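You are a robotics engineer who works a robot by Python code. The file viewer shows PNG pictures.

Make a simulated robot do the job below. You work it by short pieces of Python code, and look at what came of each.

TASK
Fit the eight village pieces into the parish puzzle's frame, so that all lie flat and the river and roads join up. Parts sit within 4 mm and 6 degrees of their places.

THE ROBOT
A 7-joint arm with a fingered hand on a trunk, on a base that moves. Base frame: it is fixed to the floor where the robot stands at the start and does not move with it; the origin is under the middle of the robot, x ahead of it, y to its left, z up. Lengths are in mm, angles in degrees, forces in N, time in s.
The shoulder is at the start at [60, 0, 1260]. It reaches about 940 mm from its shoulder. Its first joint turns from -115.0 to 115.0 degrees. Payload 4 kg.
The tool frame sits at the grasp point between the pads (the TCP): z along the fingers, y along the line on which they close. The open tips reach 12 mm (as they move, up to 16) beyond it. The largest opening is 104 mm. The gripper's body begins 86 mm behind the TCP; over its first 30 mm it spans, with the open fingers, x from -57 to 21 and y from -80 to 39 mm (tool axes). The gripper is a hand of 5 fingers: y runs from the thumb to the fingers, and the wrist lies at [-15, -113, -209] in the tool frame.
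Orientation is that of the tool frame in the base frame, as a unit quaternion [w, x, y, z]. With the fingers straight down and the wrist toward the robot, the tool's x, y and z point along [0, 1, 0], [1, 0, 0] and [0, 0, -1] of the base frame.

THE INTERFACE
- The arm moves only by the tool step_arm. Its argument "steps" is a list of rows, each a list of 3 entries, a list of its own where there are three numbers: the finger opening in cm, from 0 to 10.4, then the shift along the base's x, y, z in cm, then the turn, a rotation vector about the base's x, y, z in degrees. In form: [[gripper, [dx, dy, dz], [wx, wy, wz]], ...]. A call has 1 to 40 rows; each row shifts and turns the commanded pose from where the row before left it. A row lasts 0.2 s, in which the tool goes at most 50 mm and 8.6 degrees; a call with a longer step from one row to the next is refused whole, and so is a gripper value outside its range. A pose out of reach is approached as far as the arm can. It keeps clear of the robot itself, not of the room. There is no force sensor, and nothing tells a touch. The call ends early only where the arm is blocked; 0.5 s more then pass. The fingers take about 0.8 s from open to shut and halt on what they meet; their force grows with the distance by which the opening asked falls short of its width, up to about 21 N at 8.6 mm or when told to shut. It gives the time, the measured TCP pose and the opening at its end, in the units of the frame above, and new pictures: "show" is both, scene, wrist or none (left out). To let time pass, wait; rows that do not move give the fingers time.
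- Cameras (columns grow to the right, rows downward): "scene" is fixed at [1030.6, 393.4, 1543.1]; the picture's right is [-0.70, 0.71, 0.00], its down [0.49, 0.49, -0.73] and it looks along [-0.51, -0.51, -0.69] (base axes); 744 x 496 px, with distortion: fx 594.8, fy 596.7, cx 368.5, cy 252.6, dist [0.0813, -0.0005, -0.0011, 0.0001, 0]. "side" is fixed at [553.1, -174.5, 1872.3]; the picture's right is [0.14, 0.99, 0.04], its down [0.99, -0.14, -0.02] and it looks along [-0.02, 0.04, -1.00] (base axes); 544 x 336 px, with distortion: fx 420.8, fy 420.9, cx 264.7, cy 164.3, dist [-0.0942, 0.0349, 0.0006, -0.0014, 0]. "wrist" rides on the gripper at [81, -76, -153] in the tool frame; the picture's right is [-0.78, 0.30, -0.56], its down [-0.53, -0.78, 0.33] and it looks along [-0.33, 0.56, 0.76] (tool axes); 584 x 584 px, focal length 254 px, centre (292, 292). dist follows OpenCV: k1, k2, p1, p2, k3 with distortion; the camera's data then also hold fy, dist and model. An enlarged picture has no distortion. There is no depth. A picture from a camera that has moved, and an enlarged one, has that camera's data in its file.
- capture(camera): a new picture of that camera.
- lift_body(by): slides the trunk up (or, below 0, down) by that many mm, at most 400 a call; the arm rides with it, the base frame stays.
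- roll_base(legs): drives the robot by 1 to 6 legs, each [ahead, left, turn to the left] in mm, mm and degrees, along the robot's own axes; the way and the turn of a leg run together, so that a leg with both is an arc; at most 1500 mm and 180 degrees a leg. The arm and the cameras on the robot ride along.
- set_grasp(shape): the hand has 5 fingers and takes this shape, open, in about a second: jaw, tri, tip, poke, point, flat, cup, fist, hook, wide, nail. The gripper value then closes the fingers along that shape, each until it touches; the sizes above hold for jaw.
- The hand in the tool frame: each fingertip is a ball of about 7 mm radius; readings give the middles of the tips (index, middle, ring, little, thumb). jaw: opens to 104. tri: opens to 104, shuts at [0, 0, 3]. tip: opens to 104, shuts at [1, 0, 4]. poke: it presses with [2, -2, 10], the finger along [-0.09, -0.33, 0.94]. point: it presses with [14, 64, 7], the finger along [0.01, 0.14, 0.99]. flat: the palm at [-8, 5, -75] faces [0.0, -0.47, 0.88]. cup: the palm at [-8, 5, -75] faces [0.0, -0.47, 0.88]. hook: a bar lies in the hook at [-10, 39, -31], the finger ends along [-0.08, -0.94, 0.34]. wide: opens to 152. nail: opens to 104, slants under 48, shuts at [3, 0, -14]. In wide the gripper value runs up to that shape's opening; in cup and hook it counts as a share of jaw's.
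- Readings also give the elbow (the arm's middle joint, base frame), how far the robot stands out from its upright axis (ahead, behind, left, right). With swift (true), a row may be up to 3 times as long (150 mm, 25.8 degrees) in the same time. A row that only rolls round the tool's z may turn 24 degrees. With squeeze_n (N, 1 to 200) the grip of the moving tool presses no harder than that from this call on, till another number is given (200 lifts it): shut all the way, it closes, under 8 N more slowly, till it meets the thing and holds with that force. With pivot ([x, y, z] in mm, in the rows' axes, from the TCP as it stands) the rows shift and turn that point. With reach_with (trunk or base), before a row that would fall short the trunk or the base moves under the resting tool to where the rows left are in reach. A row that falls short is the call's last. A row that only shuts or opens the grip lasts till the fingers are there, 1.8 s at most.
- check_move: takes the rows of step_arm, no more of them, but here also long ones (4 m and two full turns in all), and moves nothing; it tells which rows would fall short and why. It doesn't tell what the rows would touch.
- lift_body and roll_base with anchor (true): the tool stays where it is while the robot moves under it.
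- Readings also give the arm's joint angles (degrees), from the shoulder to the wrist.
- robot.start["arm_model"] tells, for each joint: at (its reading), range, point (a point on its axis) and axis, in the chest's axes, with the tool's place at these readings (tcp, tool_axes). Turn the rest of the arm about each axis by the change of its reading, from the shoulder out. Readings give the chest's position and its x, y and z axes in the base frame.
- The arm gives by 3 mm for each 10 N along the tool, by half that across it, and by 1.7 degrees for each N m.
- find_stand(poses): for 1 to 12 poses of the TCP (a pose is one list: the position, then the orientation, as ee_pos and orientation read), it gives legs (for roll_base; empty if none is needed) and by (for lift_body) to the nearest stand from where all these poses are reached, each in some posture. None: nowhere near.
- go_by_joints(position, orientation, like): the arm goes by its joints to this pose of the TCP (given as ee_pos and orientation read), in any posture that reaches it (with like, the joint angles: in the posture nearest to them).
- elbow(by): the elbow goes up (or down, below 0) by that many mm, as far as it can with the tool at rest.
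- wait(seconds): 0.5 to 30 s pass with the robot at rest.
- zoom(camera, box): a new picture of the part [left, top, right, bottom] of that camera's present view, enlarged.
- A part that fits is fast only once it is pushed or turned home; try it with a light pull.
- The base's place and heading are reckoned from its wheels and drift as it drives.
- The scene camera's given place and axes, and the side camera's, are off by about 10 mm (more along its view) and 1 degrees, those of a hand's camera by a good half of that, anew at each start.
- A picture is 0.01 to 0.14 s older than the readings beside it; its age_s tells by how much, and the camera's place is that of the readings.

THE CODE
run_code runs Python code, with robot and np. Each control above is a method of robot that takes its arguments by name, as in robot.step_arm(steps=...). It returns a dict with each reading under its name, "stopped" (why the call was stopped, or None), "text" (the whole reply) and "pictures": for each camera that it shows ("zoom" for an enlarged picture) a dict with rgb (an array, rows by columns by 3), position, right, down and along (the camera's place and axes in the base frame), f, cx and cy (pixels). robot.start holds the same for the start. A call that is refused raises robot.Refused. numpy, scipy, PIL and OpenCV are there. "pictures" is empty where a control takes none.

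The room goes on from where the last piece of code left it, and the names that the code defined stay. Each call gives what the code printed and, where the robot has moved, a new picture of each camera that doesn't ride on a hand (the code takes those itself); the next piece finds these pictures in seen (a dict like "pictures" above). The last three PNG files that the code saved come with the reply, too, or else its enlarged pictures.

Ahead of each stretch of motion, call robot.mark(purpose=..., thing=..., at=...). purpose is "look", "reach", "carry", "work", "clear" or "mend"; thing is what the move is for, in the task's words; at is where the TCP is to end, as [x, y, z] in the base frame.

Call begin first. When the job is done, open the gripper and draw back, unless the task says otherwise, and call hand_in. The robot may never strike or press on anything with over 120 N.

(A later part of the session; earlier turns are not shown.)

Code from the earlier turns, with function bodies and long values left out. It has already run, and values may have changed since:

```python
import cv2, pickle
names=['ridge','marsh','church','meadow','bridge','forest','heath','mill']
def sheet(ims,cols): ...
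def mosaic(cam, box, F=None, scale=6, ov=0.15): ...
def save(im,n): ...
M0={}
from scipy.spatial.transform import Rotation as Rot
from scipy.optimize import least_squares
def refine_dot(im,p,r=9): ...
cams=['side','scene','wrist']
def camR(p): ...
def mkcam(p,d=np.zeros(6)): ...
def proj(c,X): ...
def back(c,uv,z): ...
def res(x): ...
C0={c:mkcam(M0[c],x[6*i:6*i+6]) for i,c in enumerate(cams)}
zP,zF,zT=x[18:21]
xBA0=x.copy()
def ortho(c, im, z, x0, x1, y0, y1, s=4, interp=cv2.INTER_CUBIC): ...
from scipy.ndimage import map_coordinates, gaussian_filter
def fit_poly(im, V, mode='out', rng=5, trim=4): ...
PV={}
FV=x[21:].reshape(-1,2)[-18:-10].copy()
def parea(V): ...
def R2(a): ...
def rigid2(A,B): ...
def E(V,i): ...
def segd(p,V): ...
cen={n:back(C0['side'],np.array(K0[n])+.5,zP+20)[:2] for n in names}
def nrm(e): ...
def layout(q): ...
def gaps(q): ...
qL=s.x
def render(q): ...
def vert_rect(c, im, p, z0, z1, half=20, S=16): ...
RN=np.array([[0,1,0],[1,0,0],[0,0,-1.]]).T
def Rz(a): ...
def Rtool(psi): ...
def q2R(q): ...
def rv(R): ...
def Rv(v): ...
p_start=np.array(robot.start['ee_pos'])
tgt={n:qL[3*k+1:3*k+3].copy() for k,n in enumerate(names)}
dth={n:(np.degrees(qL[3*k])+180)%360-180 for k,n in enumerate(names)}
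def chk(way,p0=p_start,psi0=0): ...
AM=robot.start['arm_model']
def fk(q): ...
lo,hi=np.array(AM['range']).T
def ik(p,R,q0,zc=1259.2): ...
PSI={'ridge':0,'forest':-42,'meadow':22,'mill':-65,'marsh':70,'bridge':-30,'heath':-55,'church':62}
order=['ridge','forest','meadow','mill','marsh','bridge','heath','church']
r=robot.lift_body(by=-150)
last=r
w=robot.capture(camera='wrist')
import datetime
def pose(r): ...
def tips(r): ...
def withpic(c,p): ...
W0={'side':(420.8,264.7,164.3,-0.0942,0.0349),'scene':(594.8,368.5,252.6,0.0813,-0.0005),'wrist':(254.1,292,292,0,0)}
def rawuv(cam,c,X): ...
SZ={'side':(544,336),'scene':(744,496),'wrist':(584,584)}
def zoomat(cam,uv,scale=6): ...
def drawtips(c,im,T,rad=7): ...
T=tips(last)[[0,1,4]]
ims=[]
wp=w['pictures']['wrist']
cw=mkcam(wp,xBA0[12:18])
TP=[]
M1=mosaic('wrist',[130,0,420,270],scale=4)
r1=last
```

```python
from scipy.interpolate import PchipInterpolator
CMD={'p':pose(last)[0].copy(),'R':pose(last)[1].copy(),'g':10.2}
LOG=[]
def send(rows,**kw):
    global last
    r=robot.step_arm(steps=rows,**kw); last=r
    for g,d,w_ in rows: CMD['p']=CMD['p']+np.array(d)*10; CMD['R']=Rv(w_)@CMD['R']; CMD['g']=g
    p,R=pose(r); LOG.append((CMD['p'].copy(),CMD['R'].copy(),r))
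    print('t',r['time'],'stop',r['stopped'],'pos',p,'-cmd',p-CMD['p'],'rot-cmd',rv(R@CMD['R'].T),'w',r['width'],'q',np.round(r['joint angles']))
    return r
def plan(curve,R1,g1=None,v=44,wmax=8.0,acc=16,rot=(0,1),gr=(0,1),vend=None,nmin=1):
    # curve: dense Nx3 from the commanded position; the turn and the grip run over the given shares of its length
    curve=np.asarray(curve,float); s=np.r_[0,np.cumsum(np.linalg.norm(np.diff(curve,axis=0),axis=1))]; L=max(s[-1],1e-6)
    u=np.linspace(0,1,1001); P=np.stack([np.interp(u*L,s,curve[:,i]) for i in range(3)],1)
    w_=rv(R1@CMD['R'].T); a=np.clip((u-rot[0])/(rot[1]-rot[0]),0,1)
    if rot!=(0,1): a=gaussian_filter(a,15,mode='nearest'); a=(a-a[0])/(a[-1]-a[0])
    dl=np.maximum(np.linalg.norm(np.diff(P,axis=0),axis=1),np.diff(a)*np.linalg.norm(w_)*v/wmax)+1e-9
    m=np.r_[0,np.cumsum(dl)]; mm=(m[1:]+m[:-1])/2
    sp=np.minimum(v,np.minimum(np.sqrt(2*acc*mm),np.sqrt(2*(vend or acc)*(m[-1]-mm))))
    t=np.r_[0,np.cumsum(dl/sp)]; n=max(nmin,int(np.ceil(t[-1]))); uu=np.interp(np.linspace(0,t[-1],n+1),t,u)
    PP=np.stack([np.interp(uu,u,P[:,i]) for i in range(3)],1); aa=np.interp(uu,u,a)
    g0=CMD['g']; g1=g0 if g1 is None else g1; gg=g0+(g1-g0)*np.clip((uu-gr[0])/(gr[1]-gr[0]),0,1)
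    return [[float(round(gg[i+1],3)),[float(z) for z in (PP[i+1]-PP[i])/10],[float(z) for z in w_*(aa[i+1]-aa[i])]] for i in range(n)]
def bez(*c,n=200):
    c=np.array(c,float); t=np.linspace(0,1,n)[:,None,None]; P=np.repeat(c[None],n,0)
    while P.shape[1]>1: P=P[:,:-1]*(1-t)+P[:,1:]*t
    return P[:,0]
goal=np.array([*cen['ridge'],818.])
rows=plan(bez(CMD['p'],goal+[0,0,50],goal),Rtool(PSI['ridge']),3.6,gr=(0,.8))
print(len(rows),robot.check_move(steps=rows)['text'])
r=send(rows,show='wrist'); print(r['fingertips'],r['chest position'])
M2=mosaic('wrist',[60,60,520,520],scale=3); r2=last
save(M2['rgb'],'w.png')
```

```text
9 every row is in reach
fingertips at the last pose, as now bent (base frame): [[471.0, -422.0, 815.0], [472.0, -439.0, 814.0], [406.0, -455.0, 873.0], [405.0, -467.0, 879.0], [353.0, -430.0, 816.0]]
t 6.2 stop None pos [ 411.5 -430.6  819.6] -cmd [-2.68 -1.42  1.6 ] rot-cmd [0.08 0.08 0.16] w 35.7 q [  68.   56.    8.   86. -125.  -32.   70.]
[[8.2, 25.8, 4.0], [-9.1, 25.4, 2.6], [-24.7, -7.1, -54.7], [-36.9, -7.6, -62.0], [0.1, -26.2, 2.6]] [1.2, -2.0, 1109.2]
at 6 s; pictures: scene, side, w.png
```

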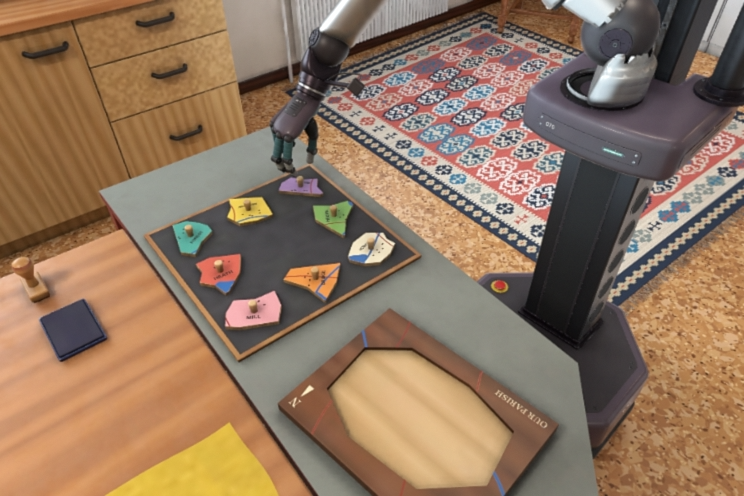

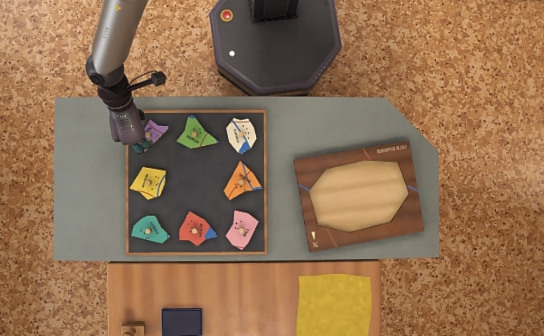

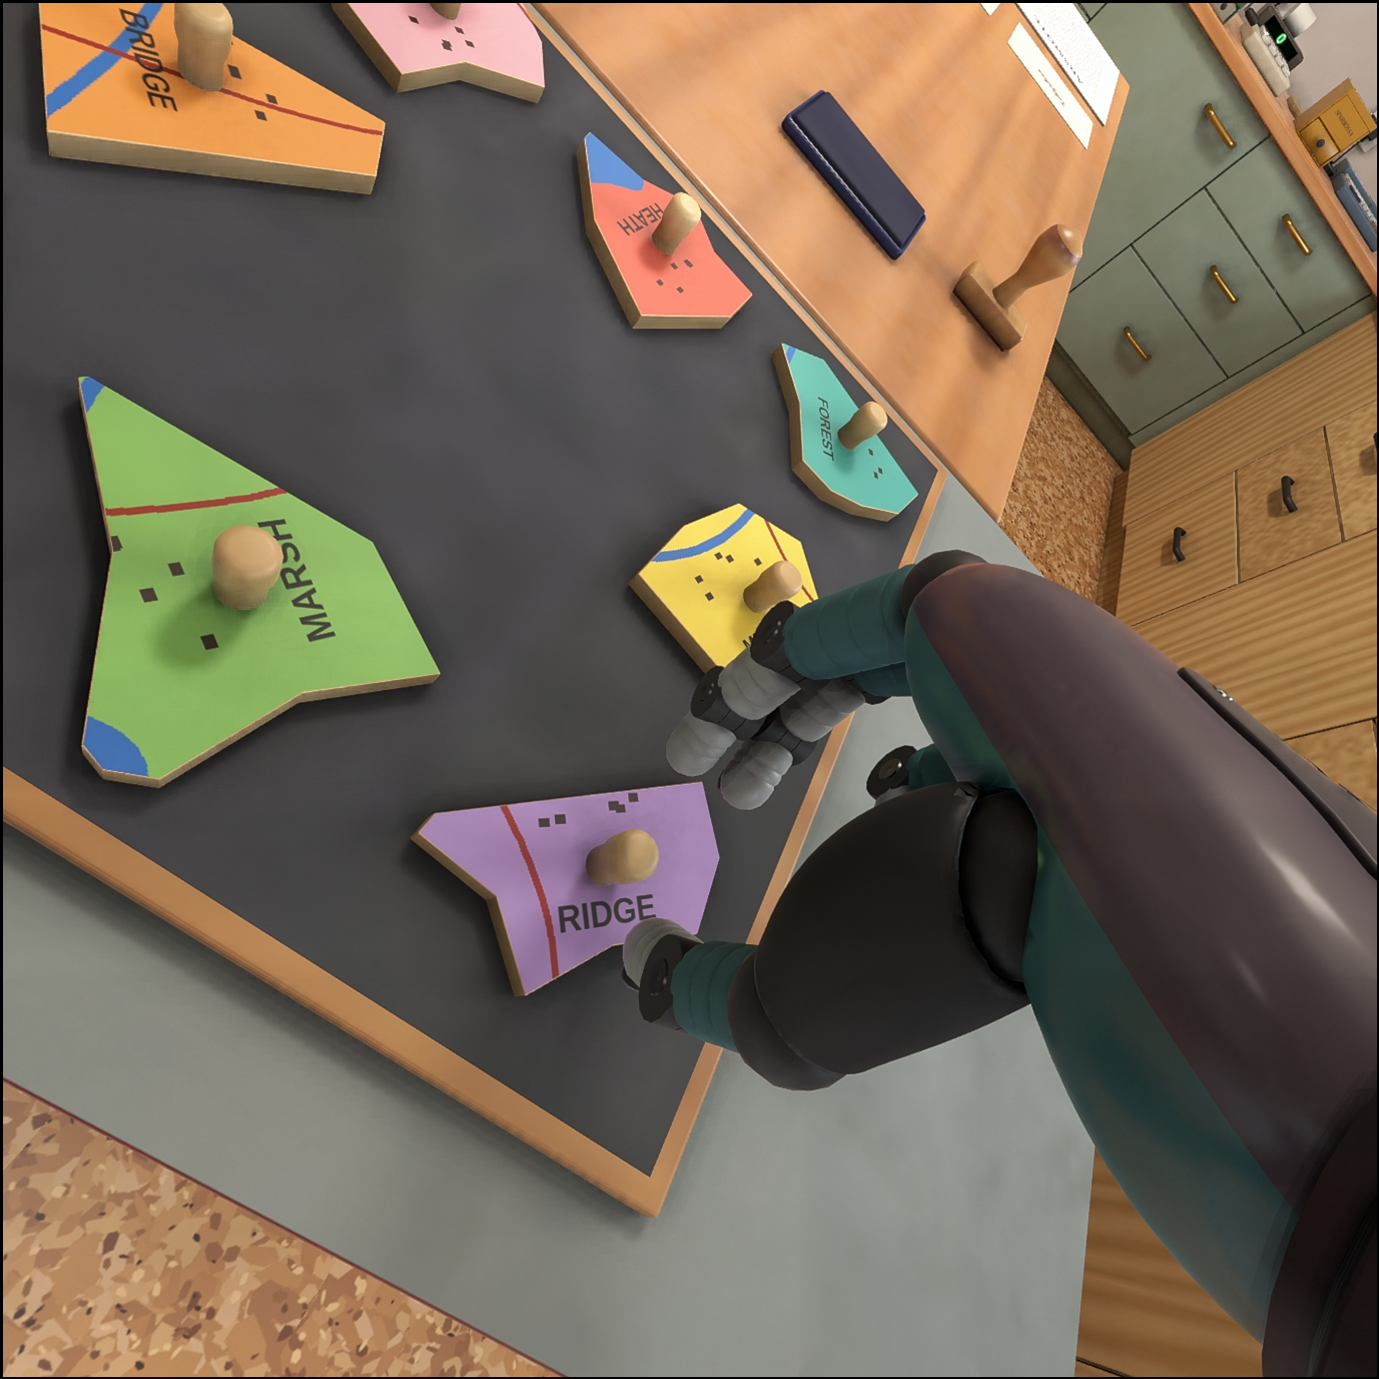

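```python
S_=5.0
def pz(x=0,y=0,z=0,th=0): return (Rz(th),np.array([x,y,z],float))
def rect(c,im,P,org,shape,s=S_,ss=2):
    R,t=P; a=org[0]+(np.arange(shape[0]*ss)+.5)/(s*ss); b=org[1]+(np.arange(shape[1]*ss)+.5)/(s*ss)
    K=np.array([[c['f'],0,c['cx']-.5],[0,c['f'],c['cy']-.5],[0,0,1]])
    H=K@c['R'].T@np.column_stack([R[:,1]/(s*ss),R[:,0]/(s*ss),R[:,0]*a[0]+R[:,1]*b[0]+t-c['t']])
    o=cv2.warpPerspective(im,H,(len(b),len(a)),flags=cv2.INTER_CUBIC|cv2.WARP_INVERSE_MAP)
    return cv2.resize(o,(shape[1],shape[0]),interpolation=cv2.INTER_AREA).astype(np.float32)
def polymask(V,org,shape,s=S_):
    m=np.zeros(shape,np.uint8); cv2.fillPoly(m,[np.round((((V-org)*s-.5)[:,::-1])*16).astype(np.int32)],1,shift=4); return m
def disk(r): return cv2.getStructuringElement(cv2.MORPH_ELLIPSE,(2*r+1,2*r+1))
OBJ={}
def mkobj(n,c,im,P,V,hole=None,thr=12):
    org=V.min(0)-6; shape=tuple(((V.max(0)+6-org)*S_).astype(int)); T=rect(c,im,P,org,shape)
    m=cv2.erode(polymask(V,org,shape),disk(6))
    if hole is not None: m&=1-cv2.dilate(polymask(hole,org,shape),disk(7))
    else:
        for h in (0,12,22):
            k=back(c,proj(c,P[1]+[0,0,h]),P[1][2])[:2]-P[1][:2]
            cv2.circle(m,tuple(np.round((k-org)*S_)[::-1].astype(int)),int(8.5*S_),0,-1)
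    gx=cv2.Sobel(T,-1,1,0)/8; gy=cv2.Sobel(T,-1,0,1)/8; mag=np.sqrt((gx**2+gy**2).sum(2))*cv2.erode(m,disk(2))
    sc_=cv2.GaussianBlur((mag>thr*.5).astype(np.float32),(0,0),5)*m; F=[]
    while sc_.max()>.2:
        i,j=np.unravel_index(sc_.argmax(),sc_.shape); F.append((i,j)); cv2.circle(sc_,(int(j),int(i)),int(4.5*S_),0,-1)
    OBJ[n]=dict(T=T,m=m,org=org,shape=shape,F=np.array(F),V=V)
P0={n:pz(*cen[n],zP) for n in names}; P0['frame']=pz(0,0,zF)
for n in names: mkobj(n,C0['side'],M0['side']['rgb'],P0[n],PV[n]-cen[n])
FO=back(C0['side'],np.array([(1088,371),(1790,250),(1889,799),(1186,925)])+.5,zF)[:,:2]
mkobj('frame',C0['side'],M0['side']['rgb'],P0['frame'],FO,FV)
def match(c,im,n,P,search=2.,hw=18,minncc=.85,blur=None):
    O=OBJ[n]; sr=int(search*S_); pad=sr+hw+2
    Xc=np.c_[O['org']+(O['F']+.5)/S_,np.zeros(len(O['F']))]@P[0].T+P[1]; uv=proj(c,Xc); dep=((Xc-c['t'])@c['R'])[:,2]
    vis=(dep>30)&(uv[:,0]>10)&(uv[:,1]>10)&(uv[:,0]<im.shape[1]-10)&(uv[:,1]<im.shape[0]-10)
    if not vis.any(): return []
    I=rect(c,im,P,O['org']-pad/S_,(O['shape'][0]+2*pad,O['shape'][1]+2*pad))
    res_=c['f']/np.median(dep[vis])
    if res_>3: I=cv2.GaussianBlur(I,(0,0),1.2)
    T=np.pad(O['T'],((hw,hw),(hw,hw),(0,0)),mode='edge'); m=np.pad(O['m'],hw); out=[]
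    for k in np.where(vis)[0]:
        i,j=O['F'][k]; t=T[i:i+2*hw+1,j:j+2*hw+1]; mk=(m[i:i+2*hw+1,j:j+2*hw+1]&disk(hw)).astype(np.float32)
        sub=I[i+pad-hw-sr:i+pad+hw+sr+1,j+pad-hw-sr:j+pad+hw+sr+1]
        cc_=np.nan_to_num(cv2.matchTemplate(sub,t,cv2.TM_CCOEFF_NORMED,mask=np.dstack([mk]*3)),nan=0,posinf=0,neginf=0)
        yy,xx=np.mgrid[-sr:sr+1,-sr:sr+1]; a,b=np.unravel_index((cc_-2e-4*(yy**2+xx**2)*min(1,(10/sr)**2)).argmax(),cc_.shape)
        if cc_[a,b]<minncc or cc_[a,b]>1.001 or min(a,b)<1 or max(a,b)>2*sr-1: continue
        g=np.array([cc_[a+1,b]-cc_[a-1,b],cc_[a,b+1]-cc_[a,b-1]])/2
        hxy=(cc_[a+1,b+1]+cc_[a-1,b-1]-cc_[a+1,b-1]-cc_[a-1,b+1])/4
        Hs=-np.array([[cc_[a+1,b]+cc_[a-1,b]-2*cc_[a,b],hxy],[hxy,cc_[a,b+1]+cc_[a,b-1]-2*cc_[a,b]]],float)
        ev,evec=np.linalg.eigh(Hs)
        if ev[1]<=0: continue
        use=[1]+([0] if ev[0]>.2*ev[1] else [])
        d=np.array([a-sr,b-sr],float)+sum(evec[:,e]*np.clip(evec[:,e]@g/ev[e],-1,1) for e in use)
        p=O['org']+(O['F'][k]+.5)/S_; X=np.r_[p+d/S_,0]@P[0].T+P[1]
        for e in use: out.append((*p,*evec[:,e],*proj(c,X),np.sqrt(ev[e]/ev[1]),cc_[a,b]))
    return out
def oresid(c,P,ob):
    # in-plane mm along the normal
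    d=np.c_[(ob[:,4]-c['cx'])/c['f'],(ob[:,5]-c['cy'])/c['f'],np.ones(len(ob))]@c['R'].T@P[0]; o=(c['t']-P[1])@P[0]
    X=o[:2]+d[:,:2]*(-o[2]/d[:,2:]); return ((X-ob[:,:2])*ob[:,2:4]).sum(1)
def dcam(c,d):
    e=dict(c); e['R']=Rv(d[3:])@c['R']; e['t']=c['t']+d[:3]; return e
def loccam(c,im,poses,searches=(5,1.5,.8),verbose=True):
    for sr in searches:
        ob={n:np.array(match(c,im,n,P,sr)) for n,P in poses.items()}; ob={n:o for n,o in ob.items() if len(o)}
        f=lambda d:np.concatenate([oresid(dcam(c,d),poses[n],o)*o[:,6]/.1 for n,o in ob.items()]+[d/np.array([5,5,5,1,1,1])])
        s=least_squares(f,np.zeros(6),loss='soft_l1'); s=least_squares(f,s.x,loss='cauchy',f_scale=1.5); c=dcam(c,s.x)
    if verbose: print({n:(len(o),round(float(np.median(np.abs(oresid(c,poses[n],o)))),3)) for n,o in ob.items()})
    return c,ob
# hand-eye from the start estimate
def wcam(p,r,HE):
    # nominal camera from the picture; HE = correction in the camera's own axes
    R=camR(p); return dict(R=R@Rv(HE[3:]),t=np.array(p['position'])+R@HE[:3],f=p['f'],cx=p['cx'],cy=p['cy'])
Rw0=camR(M0['wrist']); HE=np.r_[Rw0.T@xBA0[12:15],Rw0.T@xBA0[15:18]]
print({n:len(o['F']) for n,o in OBJ.items()})
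VIEWS=[]
cS,obS=loccam(C0['scene'],M0['scene']['rgb'],P0,(1.5,.8)); print(cS['t']-C0['scene']['t'])
for M,r in ((M0['wrist'],robot.start),(M1,r1),(M2,r2)):
    c0=wcam(M,r,HE); c,ob=loccam(c0,M['rgb'],P0); print(c['t']-c0['t'],rv(c['R']@c0['R'].T)); VIEWS.append((M,r,c,ob))
M2b=mosaic('wrist',[185,305,310,400],scale=6); save(cv2.resize(M2b['rgb'],None,fx=2,fy=2,interpolation=cv2.INTER_CUBIC),'w.png')
```

```text
{'ridge': 30, 'marsh': 41, 'church': 65, 'meadow': 62, 'bridge': 63, 'forest': 26, 'heath': 31, 'mill': 25, 'frame': 116}
{'ridge': (34, 0.132), 'marsh': (61, 0.065), 'church': (74, 0.126), 'meadow': (73, 0.049), 'bridge': (91, 0.164), 'forest': (46, 0.064), 'heath': (48, 0.058), 'mill': (33, 0.132), 'frame': (158, 0.121)}
[ 0.19  1.46 -0.69]
{'ridge': (47, 0.067), 'marsh': (45, 0.013), 'church': (89, 0.035), 'bridge': (86, 0.051), 'forest': (39, 0.121), 'heath': (54, 0.04), 'mill': (30, 0.206), 'frame': (155, 0.055)}
[0.07 0.05 0.11] [-0.03  0.02  0.02]
{'marsh': (41, 0.036), 'church': (79, 0.026), 'meadow': (38, 0.034), 'bridge': (84, 0.029), 'forest': (38, 0.032), 'heath': (55, 0.038), 'mill': (26, 0.09), 'frame': (27, 0.195)}
[-0.37 -0.1   0.3 ] [0.01 0.03 0.03]
{'ridge': (44, 0.054), 'marsh': (51, 0.013), 'meadow': (43, 0.047), 'bridge': (76, 0.026), 'forest': (40, 0.024), 'heath': (46, 0.025), 'mill': (14, 0.06)}
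[ 1.26 -0.81  0.55] [0.04 0.09 0.09]
at 6 s; pictures: w.png
```

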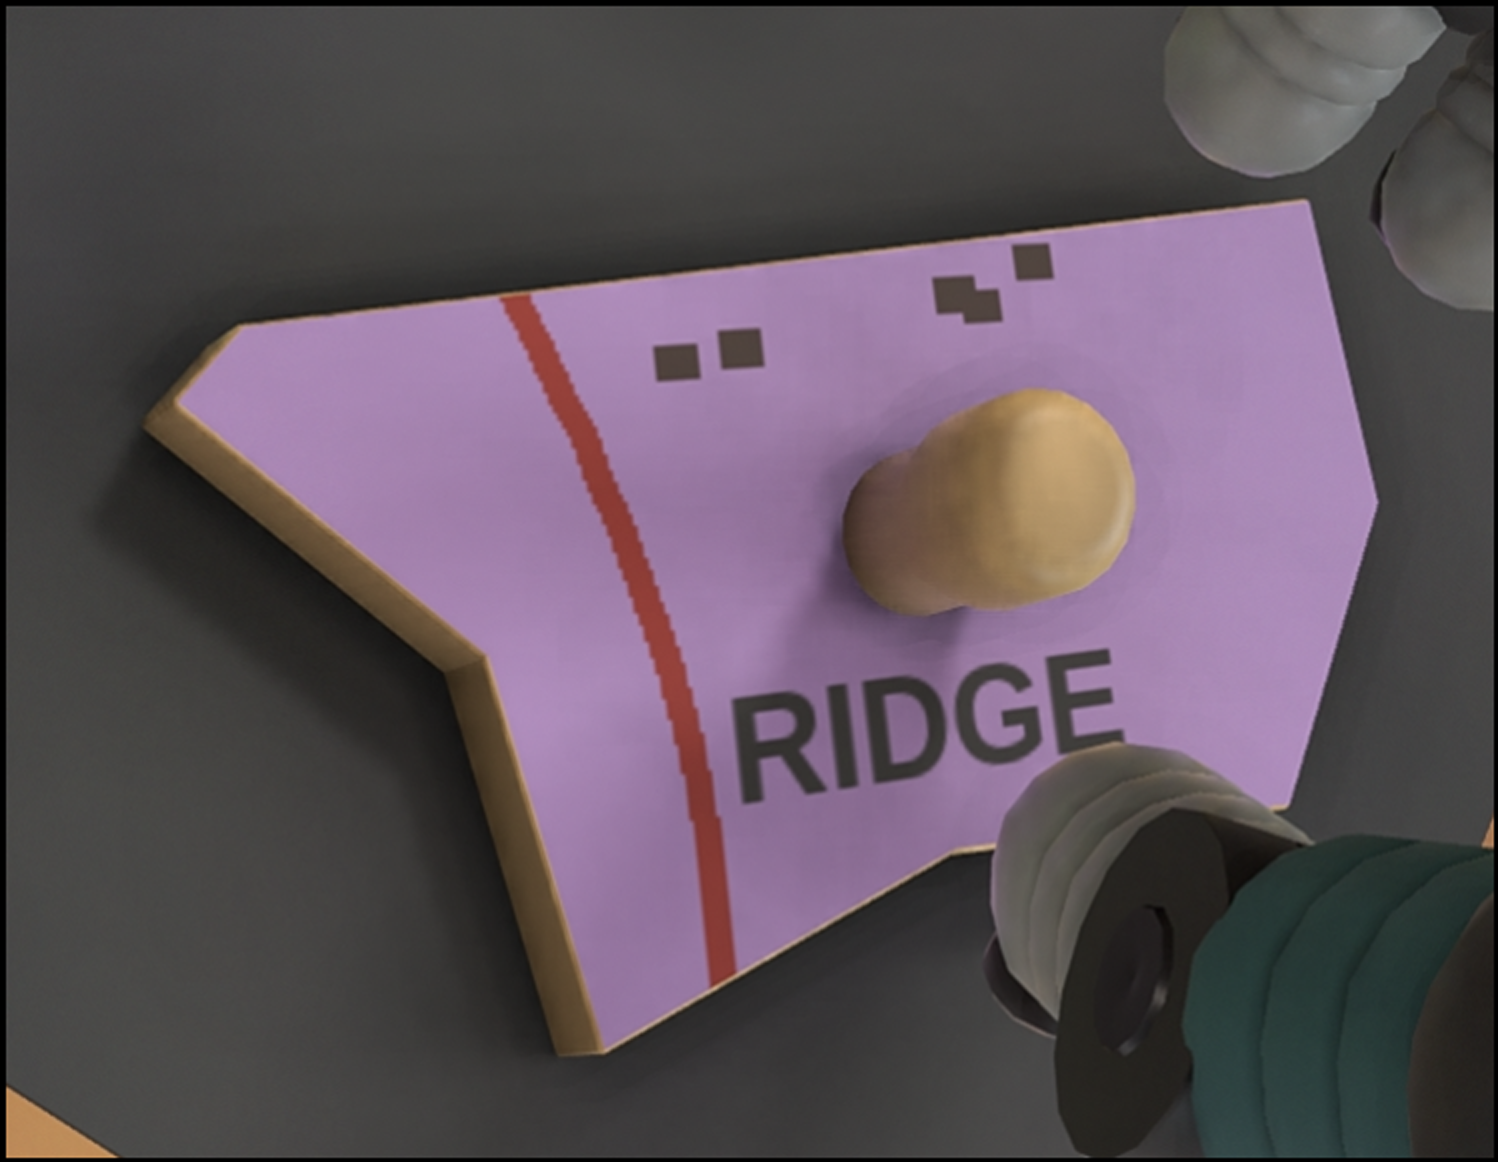

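```python
ALL=[('scene',cS,obS)]+[('w',c,ob) for M,r,c,ob in VIEWS]
def sidepix(n,ob): return proj(C0['side'],np.c_[ob[:,:2],np.zeros(len(ob))]@P0[n][0].T+P0[n][1])
SP=[{n:sidepix(n,o) for n,o in ob.items()} for _,c,ob in ALL]
def resBA(x,detail=False):
    cs_=dcam(C0['side'],x[:6]); z={n:(x[7] if n=='frame' else x[6]) for n in P0}; r=[]; det=[]
    for k,(kind,c,ob) in enumerate(ALL):
        c=dcam(c,x[14+6*k:20+6*k]); dd={}
        for n,o in ob.items():
            e=((back(c,o[:,4:6],z[n])-back(cs_,SP[k][n],z[n]))[:,:2]*o[:,2:4]).sum(1); dd[n]=round(float(np.median(np.abs(e))),3)
            res_=c['f']/np.linalg.norm(P0[n][1]*(n!='frame')+np.array([650,100,770])*(n=='frame')-c['t'])
            r.append(2*np.arcsinh(e*o[:,6]/(.06+.15/res_))/2)
        det.append(dd)
        if kind=='w':
            cn=wcam(VIEWS[k-1][0],None,x[8:14]); r.append(np.r_[(c['t']-cn['t'])/.7,rv(c['R']@cn['R'].T)/.08])
        else:
            cn=mkcam(M0['scene']); r.append(np.r_[(c['t']-cn['t'])/8,rv(c['R']@cn['R'].T)/.6])
    cn=mkcam(M0['side']); r.append(np.r_[(cs_['t']-cn['t'])/[6,6,12],rv(cs_['R']@cn['R'].T)/.6]); r.append(x[8:14]/[3,3,3,.4,.4,.4])
    return det if detail else np.concatenate(r)
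xi=np.r_[np.zeros(6),zP,zF,HE,np.zeros(6*len(ALL))]
s=least_squares(resBA,xi,x_scale='jac'); xb=s.x
print(xb[:6],xb[6:8],xb[8:14],HE); print(xb[14:].reshape(-1,6)); print(*resBA(xb,True),sep='\n')
print(np.sqrt(np.diag(np.linalg.inv(s.jac.T@s.jac)))[:14])
```

```text
[-0.46  0.4  -2.39 -0.02  0.08 -0.06] [769.24 773.28] [-0.32 -1.24 -1.   -0.28 -0.02 -0.28] [-0.93 -0.77  0.38 -0.24  0.01 -0.3 ]
[[-4.18 -3.73 -0.62  0.03 -0.03 -0.05]
 [-0.19  0.22  0.81  0.05 -0.   -0.08]
 [-0.17  0.48  1.3   0.   -0.   -0.06]
 [-1.23  0.92  1.62  0.    0.   -0.05]]
{'ridge': 0.065, 'marsh': 0.022, 'church': 0.03, 'meadow': 0.03, 'bridge': 0.038, 'forest': 0.035, 'heath': 0.045, 'mill': 0.042, 'frame': 0.026}
{'ridge': 0.06, 'marsh': 0.019, 'church': 0.033, 'bridge': 0.035, 'forest': 0.033, 'heath': 0.033, 'mill': 0.031, 'frame': 0.049}
{'marsh': 0.024, 'church': 0.021, 'meadow': 0.037, 'bridge': 0.021, 'forest': 0.039, 'heath': 0.046, 'mill': 0.064, 'frame': 0.068}
{'ridge': 0.039, 'marsh': 0.014, 'meadow': 0.048, 'bridge': 0.021, 'forest': 0.025, 'heath': 0.024, 'mill': 0.053}
[2.62 2.62 3.3  0.01 0.02 0.15 2.92 2.92 2.63 2.61 2.67 0.09 0.07 0.12]
at 6 s; pictures: none, as the robot has not moved
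```

```python
oldside=C0['side']; zPo,zFo=zP,zF
C0['side']=dcam(oldside,xb[:6]); C0['scene']=dcam(cS,xb[14:20]); zP,zF=xb[6:8]; HE=xb[8:14].copy()
VC=[dcam(VIEWS[k][2],xb[20+6*k:26+6*k]) for k in range(3)]; C0['wrist']=VC[0]
def conv(V,z0,z1): V=np.atleast_2d(V); return back(C0['side'],proj(oldside,np.c_[V,np.full(len(V),z0)]),z1)[:,:2]
PV={n:conv(PV[n],zPo,zP) for n in names}; FV=conv(FV,zFo,zF); FO=conv(FO,zFo,zF); cen={n:conv(cen[n],zPo+20,zP+20)[0] for n in names}
def centroid(V):
    W=np.roll(V,-1,0); cr=V[:,0]*W[:,1]-V[:,1]*W[:,0]; return ((V+W)*cr[:,None]).sum(0)/(3*cr.sum())
for n in names: print(n,cen[n],centroid(PV[n])-cen[n])
def circ(c,im,ctr,z,r,col,S=1):
    a=np.radians(np.arange(0,361,10)); uv=proj(c,np.c_[ctr[0]+r*np.cos(a),ctr[1]+r*np.sin(a),np.full(len(a),z)])
    cv2.polylines(im,[np.round((uv-.5)*16).astype(np.int32)],False,col,1,cv2.LINE_AA,4)
def crop(c,im,X,half,out=400):
    uv=proj(c,X); h=half*c['f']/((np.asarray(X)-c['t'])@c['R'])[2]; s_=out/(2*h)
    e=dict(c); e.update(f=c['f']*s_,cx=(c['cx']-uv[0]+h)*s_,cy=(c['cy']-uv[1]+h)*s_)
    Mx=np.array([[s_,0,(0.5-uv[0]+h)*s_-.5],[0,s_,(0.5-uv[1]+h)*s_-.5]])
    return e,cv2.warpAffine(im,Mx,(out,out),flags=cv2.INTER_CUBIC)
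ims=[]
for cam in ('side','scene'):
  for n in names:
    e,im=crop(C0[cam],M0[cam]['rgb'],[*cen[n],zP+11],18,300); k=centroid(PV[n])
    circ(e,im,k,zP,5.8,(0,255,255)); circ(e,im,k,zP+18.5,7,(255,0,0)); ims.append(im)
save(sheet(ims,4),'knobs.png')
T=tips(r2)[[0,1,4]]; ims=[]
e,im=crop(VC[2],M2['rgb'],T.mean(0),40,700); ims.append(drawtips(e,im,T))
for cam in ('scene','side'):
    p=zoomat(cam,rawuv(cam,C0[cam],T.mean(0))); e,im=crop(withpic(C0[cam],p),p['rgb'],T.mean(0),45,700); ims.append(drawtips(e,im,T))
save(sheet(ims,3),'tips.png')
cn=wcam(M2,None,HE); print(VC[2]['t']-cn['t'],rv(VC[2]['R']@cn['R'].T))
```

```text
ridge [ 412.54 -427.97] [-0.2  -1.17]
marsh [ 429.12 -307.97] [-0.38 -0.4 ]
church [ 444.84 -187.85] [ 0.08 -0.18]
meadow [ 536.57 -444.22] [ 0.08 -1.58]
bridge [ 569.25 -204.82] [-0.06 -0.02]
forest [ 661.01 -461.82] [ 0.13 -0.75]
heath [ 677.18 -342.01] [ 0.23 -0.06]
mill [ 692.97 -221.7 ] [0.74 0.05]
[ 0.25 -0.12  0.62] [0.01 0.05 0.05]
at 6 s; pictures: knobs.png
```

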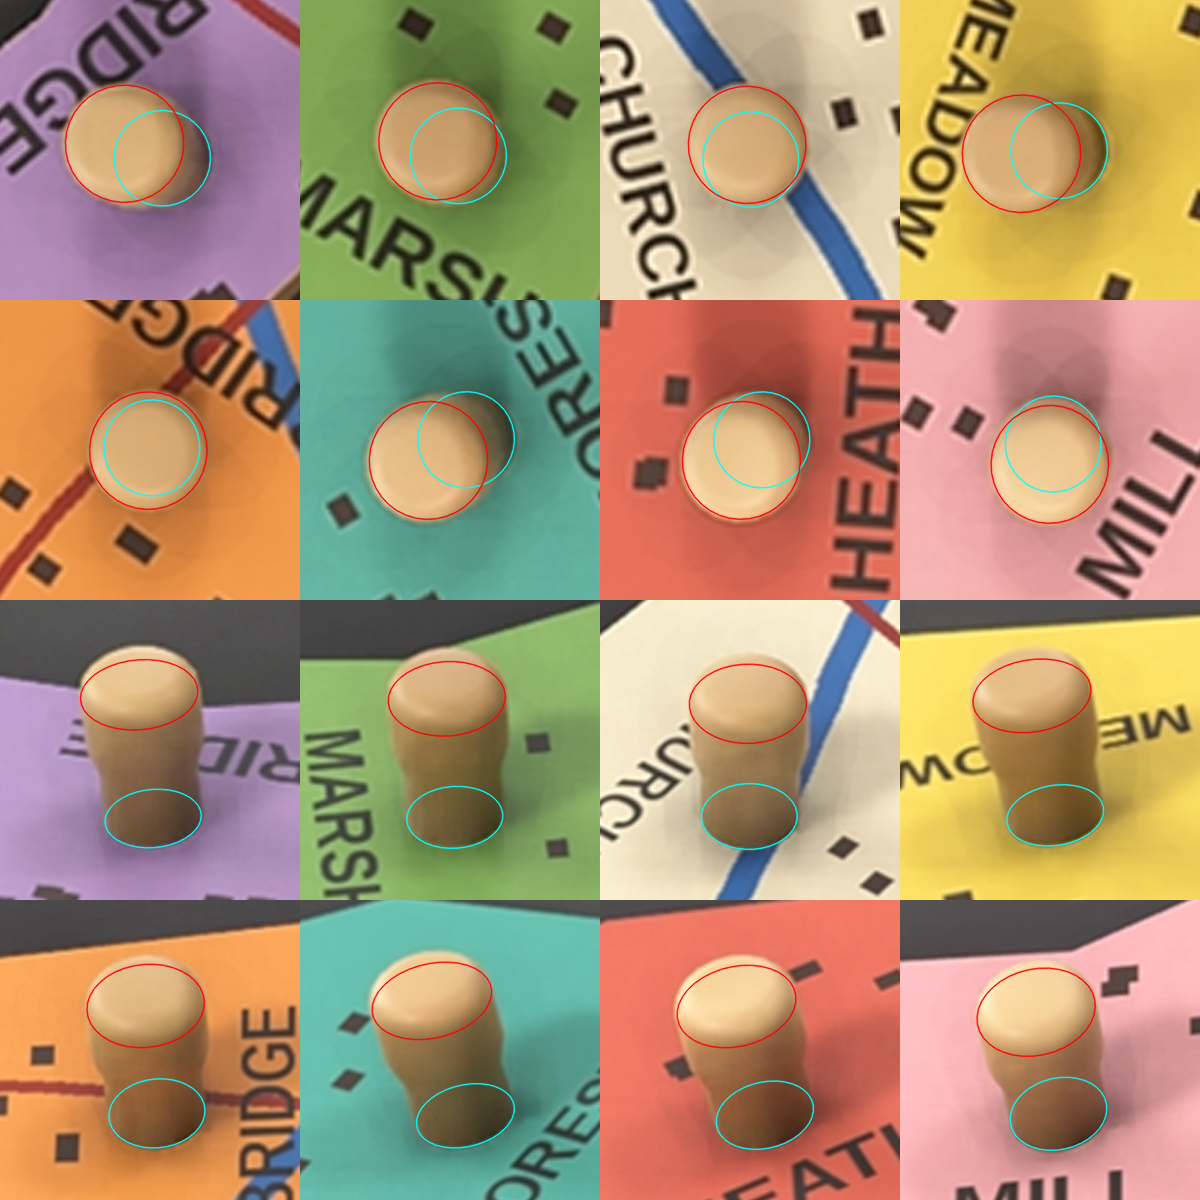

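View /workdir/runs/start0/tips.png

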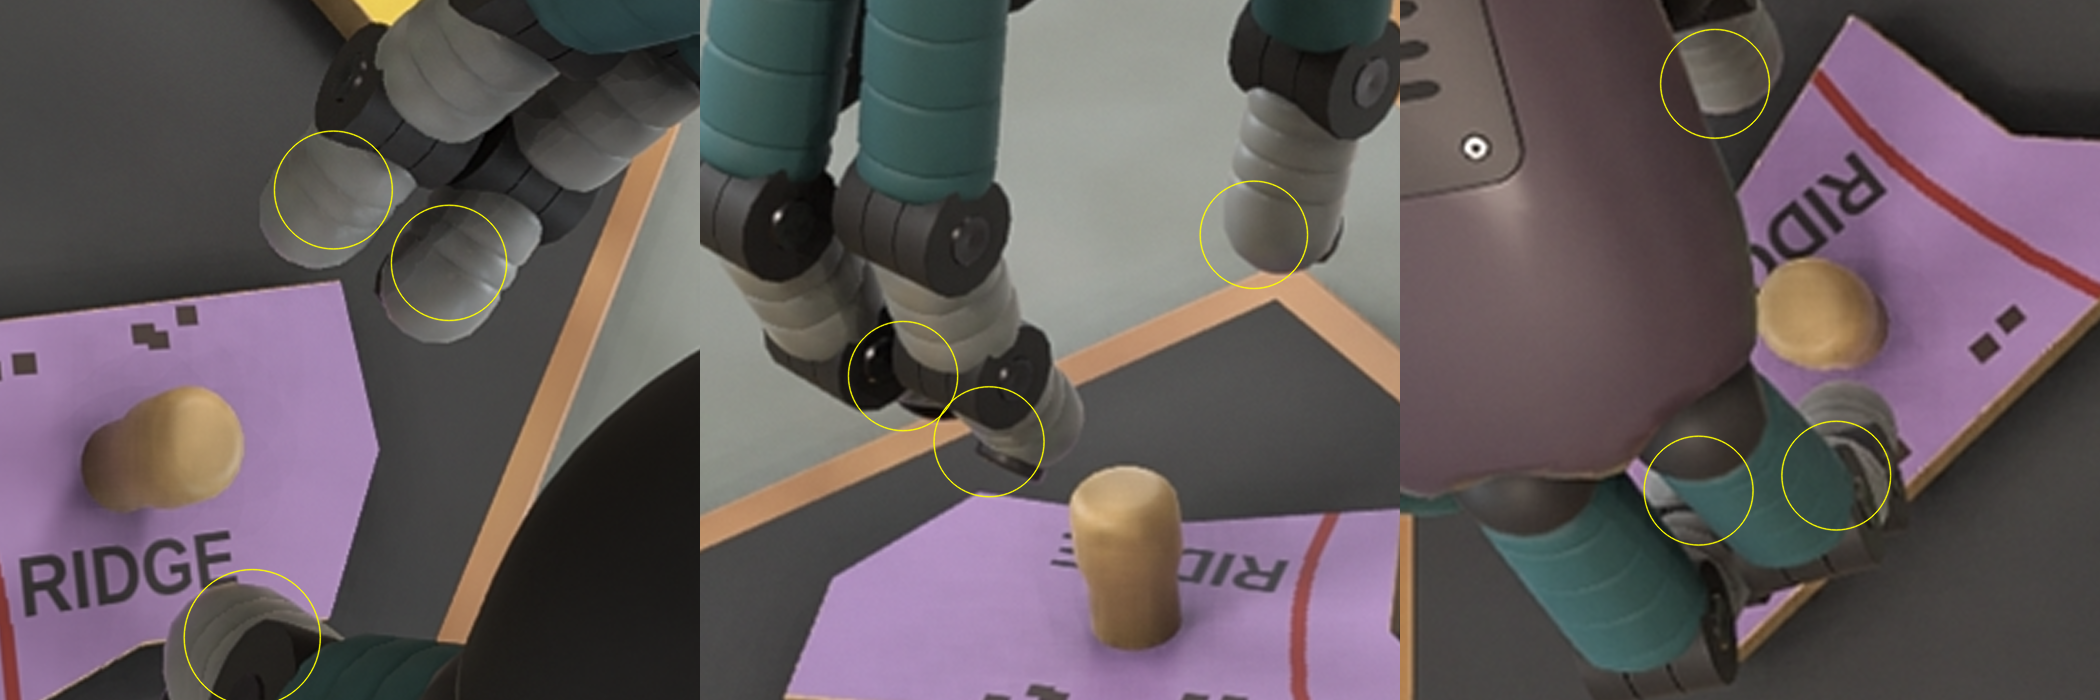

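```python
ew,_=crop(VC[2],M2['rgb'],T.mean(0),40,700)
es,_=crop(C0['scene'],M0['scene']['rgb'],T.mean(0),45,700); ed,_=crop(C0['side'],M0['side']['rgb'],T.mean(0),45,700)
def tri3(obs):
    f=lambda X:np.concatenate([proj(c,X)-uv for c,uv in obs]); s=least_squares(f,T.mean(0)); return s.x,s.fun
Xi,e1=tri3([(ew,(318,209)),(es,(329,413)),(ed,(448,433))]); Xt,e2=tri3([(ew,(232,651)),(es,(580,217)),(ed,(328,58))])
print(Xi,Xi-T[0],e1); print(Xt,Xt-T[2],e2)
Xm=back(ew,(436,286),Xi[2]); print(Xm,Xm-T[1])
```

```text
[ 432.21 -419.78  818.51] [-5.06  2.54  2.93] [-0.47 -1.92  1.17  1.13 -2.85 -0.79]
[ 382.52 -427.88  819.44] [-2.78  2.69  2.4 ] [ 2.58 -0.25  2.1   1.93  0.26 -0.68]
[ 432.16 -437.95  818.51] [-4.76  1.68  1.56]
at 6 s; pictures: none, as the robot has not moved
```

```python
dW=np.array([4.0,-2.3,-2.3])
for c in [C0['side'],C0['scene']]+VC: c['t']=c['t']+dW
HE[:3]+=camR(M2).T@dW; zP+=dW[2]; zF+=dW[2]
PV={n:v+dW[:2] for n,v in PV.items()}; FV=FV+dW[:2]; FO=FO+dW[:2]; cen={n:centroid(PV[n]) for n in names}
P0={n:pz(*cen[n],zP) for n in names}; P0['frame']=pz(0,0,zF)
def edge_prof(c,im,P,a,b,rng=3,t0=.1,t1=.9,step=.05):
    nn=nrm(np.array([a,b])); os_=np.arange(-rng,rng+1e-6,step); ts=np.linspace(t0,t1,60)
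    X=a+ts[:,None,None]*(b-a)+os_[None,:,None]*nn
    uv=proj(c,np.concatenate([X,np.zeros(X.shape[:2]+(1,))],-1)@P[0].T+P[1])-.5
    return os_,cv2.remap(im,uv[...,0].astype(np.float32),uv[...,1].astype(np.float32),cv2.INTER_CUBIC)
ims=[]
for k in range(8):
    for cam in cams:
        o,pr=edge_prof(C0[cam],M0[cam]['rgb'],P0['frame'],*E(FV,k),step=.05)
        pr=cv2.resize(np.clip(pr*1.5,0,255).astype(np.uint8),(363,120)); pr[::6,181]=(0,255,255); pr[-3:]=0; pr[:,-3:]=0; ims.append(pr)
save(sheet(ims,3),'edges.png')
```

```text
at 6 s; pictures: edges.png
```

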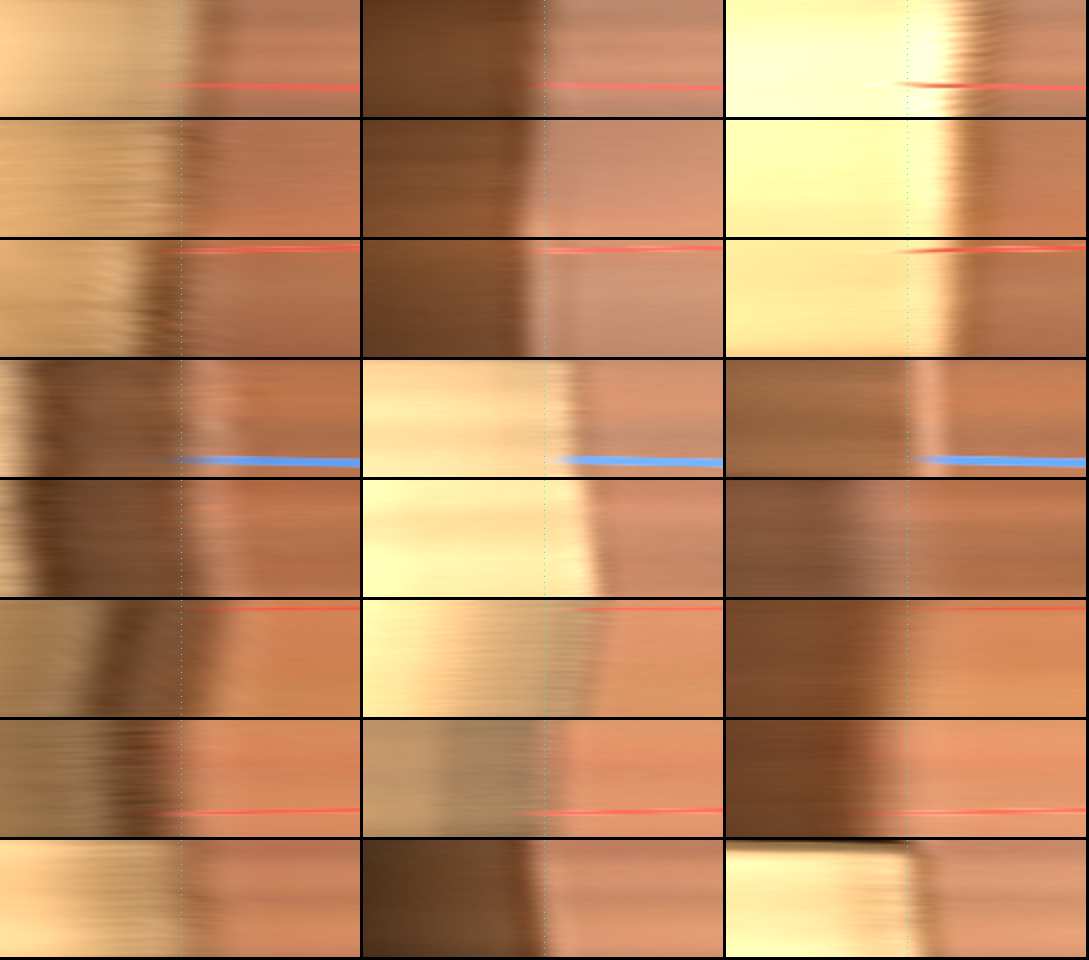

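```python
def edge_obs(c,im,P,a,b,rng=1.3,nseg=6,off=0):
    o,pr=edge_prof(c,im,P,a,b,rng=3); pr=pr.astype(float); ts=np.linspace(.1,.9,60); nn=nrm(np.array([a,b])); out=[]
    for k in range(nseg):
        sl=slice(k*60//nseg,(k+1)*60//nseg); m=np.median(pr[sl],0)
        if m.max(1).min()<3: continue
        g=np.linalg.norm(np.gradient(gaussian_filter(m,(2,0)),axis=0),axis=1); g[np.abs(o-off)>rng]=0; i=g.argmax()
        sel=(g>.6*g[i])&(np.abs(o-o[i])<.5); oo=(o[sel]*g[sel]).sum()/g[sel].sum()
        X=np.r_[a+ts[sl].mean()*(b-a)+oo*nn,0]@P[0].T+P[1]; out.append(proj(c,X))
    return out
EO=[]
for k in range(8):
    for cam in cams:
        for uv in edge_obs(C0[cam],M0[cam]['rgb'],P0['frame'],*E(FV,k)): EO.append((k,C0[cam],uv,.4 if cam=='side' else 1))
def fe(x):
    V=x[:16].reshape(8,2); return np.array([w_*(back(c,uv,zF+x[16])[:2]-V[k])@nrm(E(V,k)) for k,c,uv,w_ in EO])
s=least_squares(fe,np.r_[FV.ravel(),0],loss='soft_l1',f_scale=.08); print(s.x[16],np.median(np.abs(s.fun)),s.x[:16].reshape(8,2)-FV)
FV=s.x[:16].reshape(8,2); dzF=s.x[16]
q0=qL[:24].copy()
for k in range(8): q0[3*k+1:3*k+3]+=[1.5,-2.3]
s=least_squares(lambda q:np.concatenate([gaps(q)[0]-q[24],gaps(q)[1]-q[25]]),list(q0)+[1,1],loss='soft_l1',f_scale=.2); qL=s.x
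print(qL[24:],*gaps(qL),sep='\n')
tgt={n:qL[3*k+1:3*k+3].copy() for k,n in enumerate(names)}
dth={n:(np.degrees(qL[3*k])+180)%360-180 for k,n in enumerate(names)}
for n in names: print(n,cen[n],tgt[n],round(dth[n],2))
for n in names: mkobj(n,C0['side'],M0['side']['rgb'],P0[n],PV[n]-cen[n])
mkobj('frame',C0['side'],M0['side']['rgb'],P0['frame'],FO,FV)
print(zP,zF,HE)
# body outline against the print, from the close wrist view
ims=[]
cb=withpic(VC[2],M2b)
for k in range(8):
    o,pr=edge_prof(cb,M2b['rgb'],P0['ridge'],*E(OBJ['ridge']['V'],k),rng=1.5,step=.025)
    pr=cv2.resize(pr,(363,120)); pr[::6,181]=(0,255,255); pr[-3:]=0; pr[:,-3:]=0; ims.append(pr)
save(sheet(ims,4),'edges.png')
```

```text
-0.5550086033704916 0.07013181152219433 [[-0.35 -0.15]
 [-0.2   0.08]
 [-0.01  0.29]
 [ 0.01  0.37]
 [-0.26  0.5 ]
 [ 0.69  0.09]
 [ 0.44  0.63]
 [ 0.14  0.02]]
[0.63 1.06]
[0.66 0.66 0.58 0.6  0.56 0.73 0.58 0.69 0.65 0.64 0.61 0.7  0.64 0.62 0.72 0.75 0.66 0.49 0.68 0.66 0.66 0.52 0.52 0.73 0.71 0.74 0.55 0.58 0.28 0.68 0.76
 0.78 0.51 0.55 0.76 0.61 0.64 0.5  0.64 0.66 0.7  0.6  0.47 0.54 0.7  0.68 0.41 0.24 0.59 0.64]
[1.02 1.24 1.11 1.13 1.3  0.88 0.71 0.83 1.14 1.04 1.04 1.01 1.19 1.08 1.04 1.04 1.24 1.   0.9  1.01 1.02 1.03 1.08 1.16 1.08 0.95 1.2  1.1  1.15 1.07]
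ridge [ 416.34 -431.45] [718.85 127.4 ] -30.55
marsh [ 432.74 -310.68] [608.54  29.9 ] -140.55
church [ 448.93 -190.33] [658.7  115.83] -95.55
meadow [ 540.65 -448.1 ] [611.53 186.93] -60.52
bridge [ 573.19 -207.14] [669.09   4.5 ] 44.41
forest [ 665.14 -464.87] [679.44 191.6 ] 69.41
heath [ 681.41 -344.38] [704.87  54.56] 104.44
mill [ 697.71 -223.96] [595.33 106.34] 129.37
766.9368259726391 770.9781695741273 [ 1.37 -2.36  3.74 -0.28 -0.02 -0.28]
at 6 s; pictures: edges.png
```

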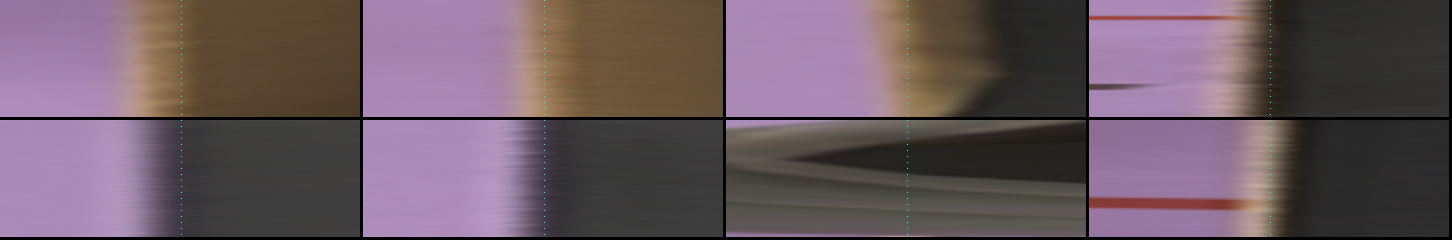

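```python
# camera in the tool frame (constant), from the readings beside the pictures
TC=[]
for M,r in ((M0['wrist'],robot.start),(M1,r1),(M2,r2)):
    cn=wcam(M,r,HE); p,R=pose(r); TC.append(np.r_[R.T@(cn['t']-p),rv(R.T@cn['R'])])
print(np.array(TC)); TCm=np.mean(TC,0); TCt,TCR=TCm[:3],Rv(TCm[3:])
def tool_of(c): R=c['R']@TCR.T; return c['t']-R@TCt,R
def cam_of(p,R,pic): return dict(R=R@TCR,t=p+R@TCt,f=pic['f'],cx=pic['cx'],cy=pic['cy'])
WP=dict(P0)   # present poses of the things at rest
def see_hand(box=(60,60,520,520),scale=3,excl=(),searches=(6,1.5,.8)):
    M=mosaic('wrist',list(box),scale=scale); c0=wcam(M,None,HE)
    c,ob=loccam(c0,M['rgb'],{n:P for n,P in WP.items() if n not in excl},searches)
    p,R=tool_of(c); print('vis tcp',p,'-read',p-pose(last)[0],'-cmd',p-CMD['p'],'rot-cmd',rv(R@CMD['R'].T))
    return M,c,p,R
GZ=18.6
def grasp_goal(n): return P0[n][1]+Rtool(PSI[n])@[0.4,-1.5,0]+[0,0,GZ]
c,ob=loccam(VC[2],M2['rgb'],WP,(1.5,.8)); pv,Rvv=tool_of(c); print(pv,grasp_goal('ridge'),rv(Rvv@Rtool(0).T))
d=grasp_goal('ridge')-pv
robot.mark(purpose='reach',thing='ridge piece',at=[float(z) for z in np.round(grasp_goal('ridge'))])
rows=plan(bez(CMD['p'],CMD['p']+[d[0],d[1],d[2]*.4],CMD['p']+d),CMD['R'],2.6,v=20,acc=8)
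r=send(rows)
M,c,pv,Rvv=see_hand(); print(pv-grasp_goal('ridge'),r['fingertips'])
def closeups(X,half=40,c=None):
    ims=[]
    cw=c or wcam(robot.capture(camera='wrist')['pictures']['wrist'],None,HE)
    for cam,cc_ in (('wrist',cw),('scene',C0['scene'])):
        p=zoomat(cam,rawuv(cam,cc_,X),4 if cam=='wrist' else 6); ims.append(crop(withpic(cc_,p),p['rgb'],X,half,700)[1])
    return sheet(ims,2)
save(closeups(pv,c=c),'close.png')
```

```text
[[  80.14  -71.67 -150.9   -38.7    38.    143.67]
 [  78.83  -72.08 -151.5   -38.72   37.97  143.7 ]
 [  81.16  -72.27 -150.08  -38.91   37.99  143.66]]
{'ridge': (38, 0.047), 'marsh': (54, 0.016), 'meadow': (41, 0.042), 'bridge': (73, 0.021), 'forest': (38, 0.021), 'heath': (50, 0.027), 'mill': (14, 0.05)}
[ 411.44 -429.79  819.56] [ 414.84 -431.05  785.54] [0.   0.1  0.18]
t 7.5 stop None pos [ 417.3 -431.5  784.4] -cmd [-0.29 -1.06  0.42] rot-cmd [-0.    0.16  0.16] w 26.9 q [  69.   61.   10.   84. -125.  -30.   68.]
{'ridge': (21, 0.04), 'marsh': (51, 0.02), 'meadow': (52, 0.051), 'bridge': (6, 0.041), 'forest': (37, 0.017), 'heath': (48, 0.033)}
vis tcp [ 415.55 -431.04  784.94] -read [-1.75  0.46  0.54] -cmd [-2.04 -0.6   0.96] rot-cmd [0.07 0.13 0.18]
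[ 0.7  0.  -0.6] [[10.0, 20.3, 3.6], [-8.8, 19.9, 2.9], [-24.7, -7.1, -54.7], [-36.9, -7.6, -62.0], [0.9, -20.5, 3.0]]
at 8 s; pictures: scene, side, close.png
```

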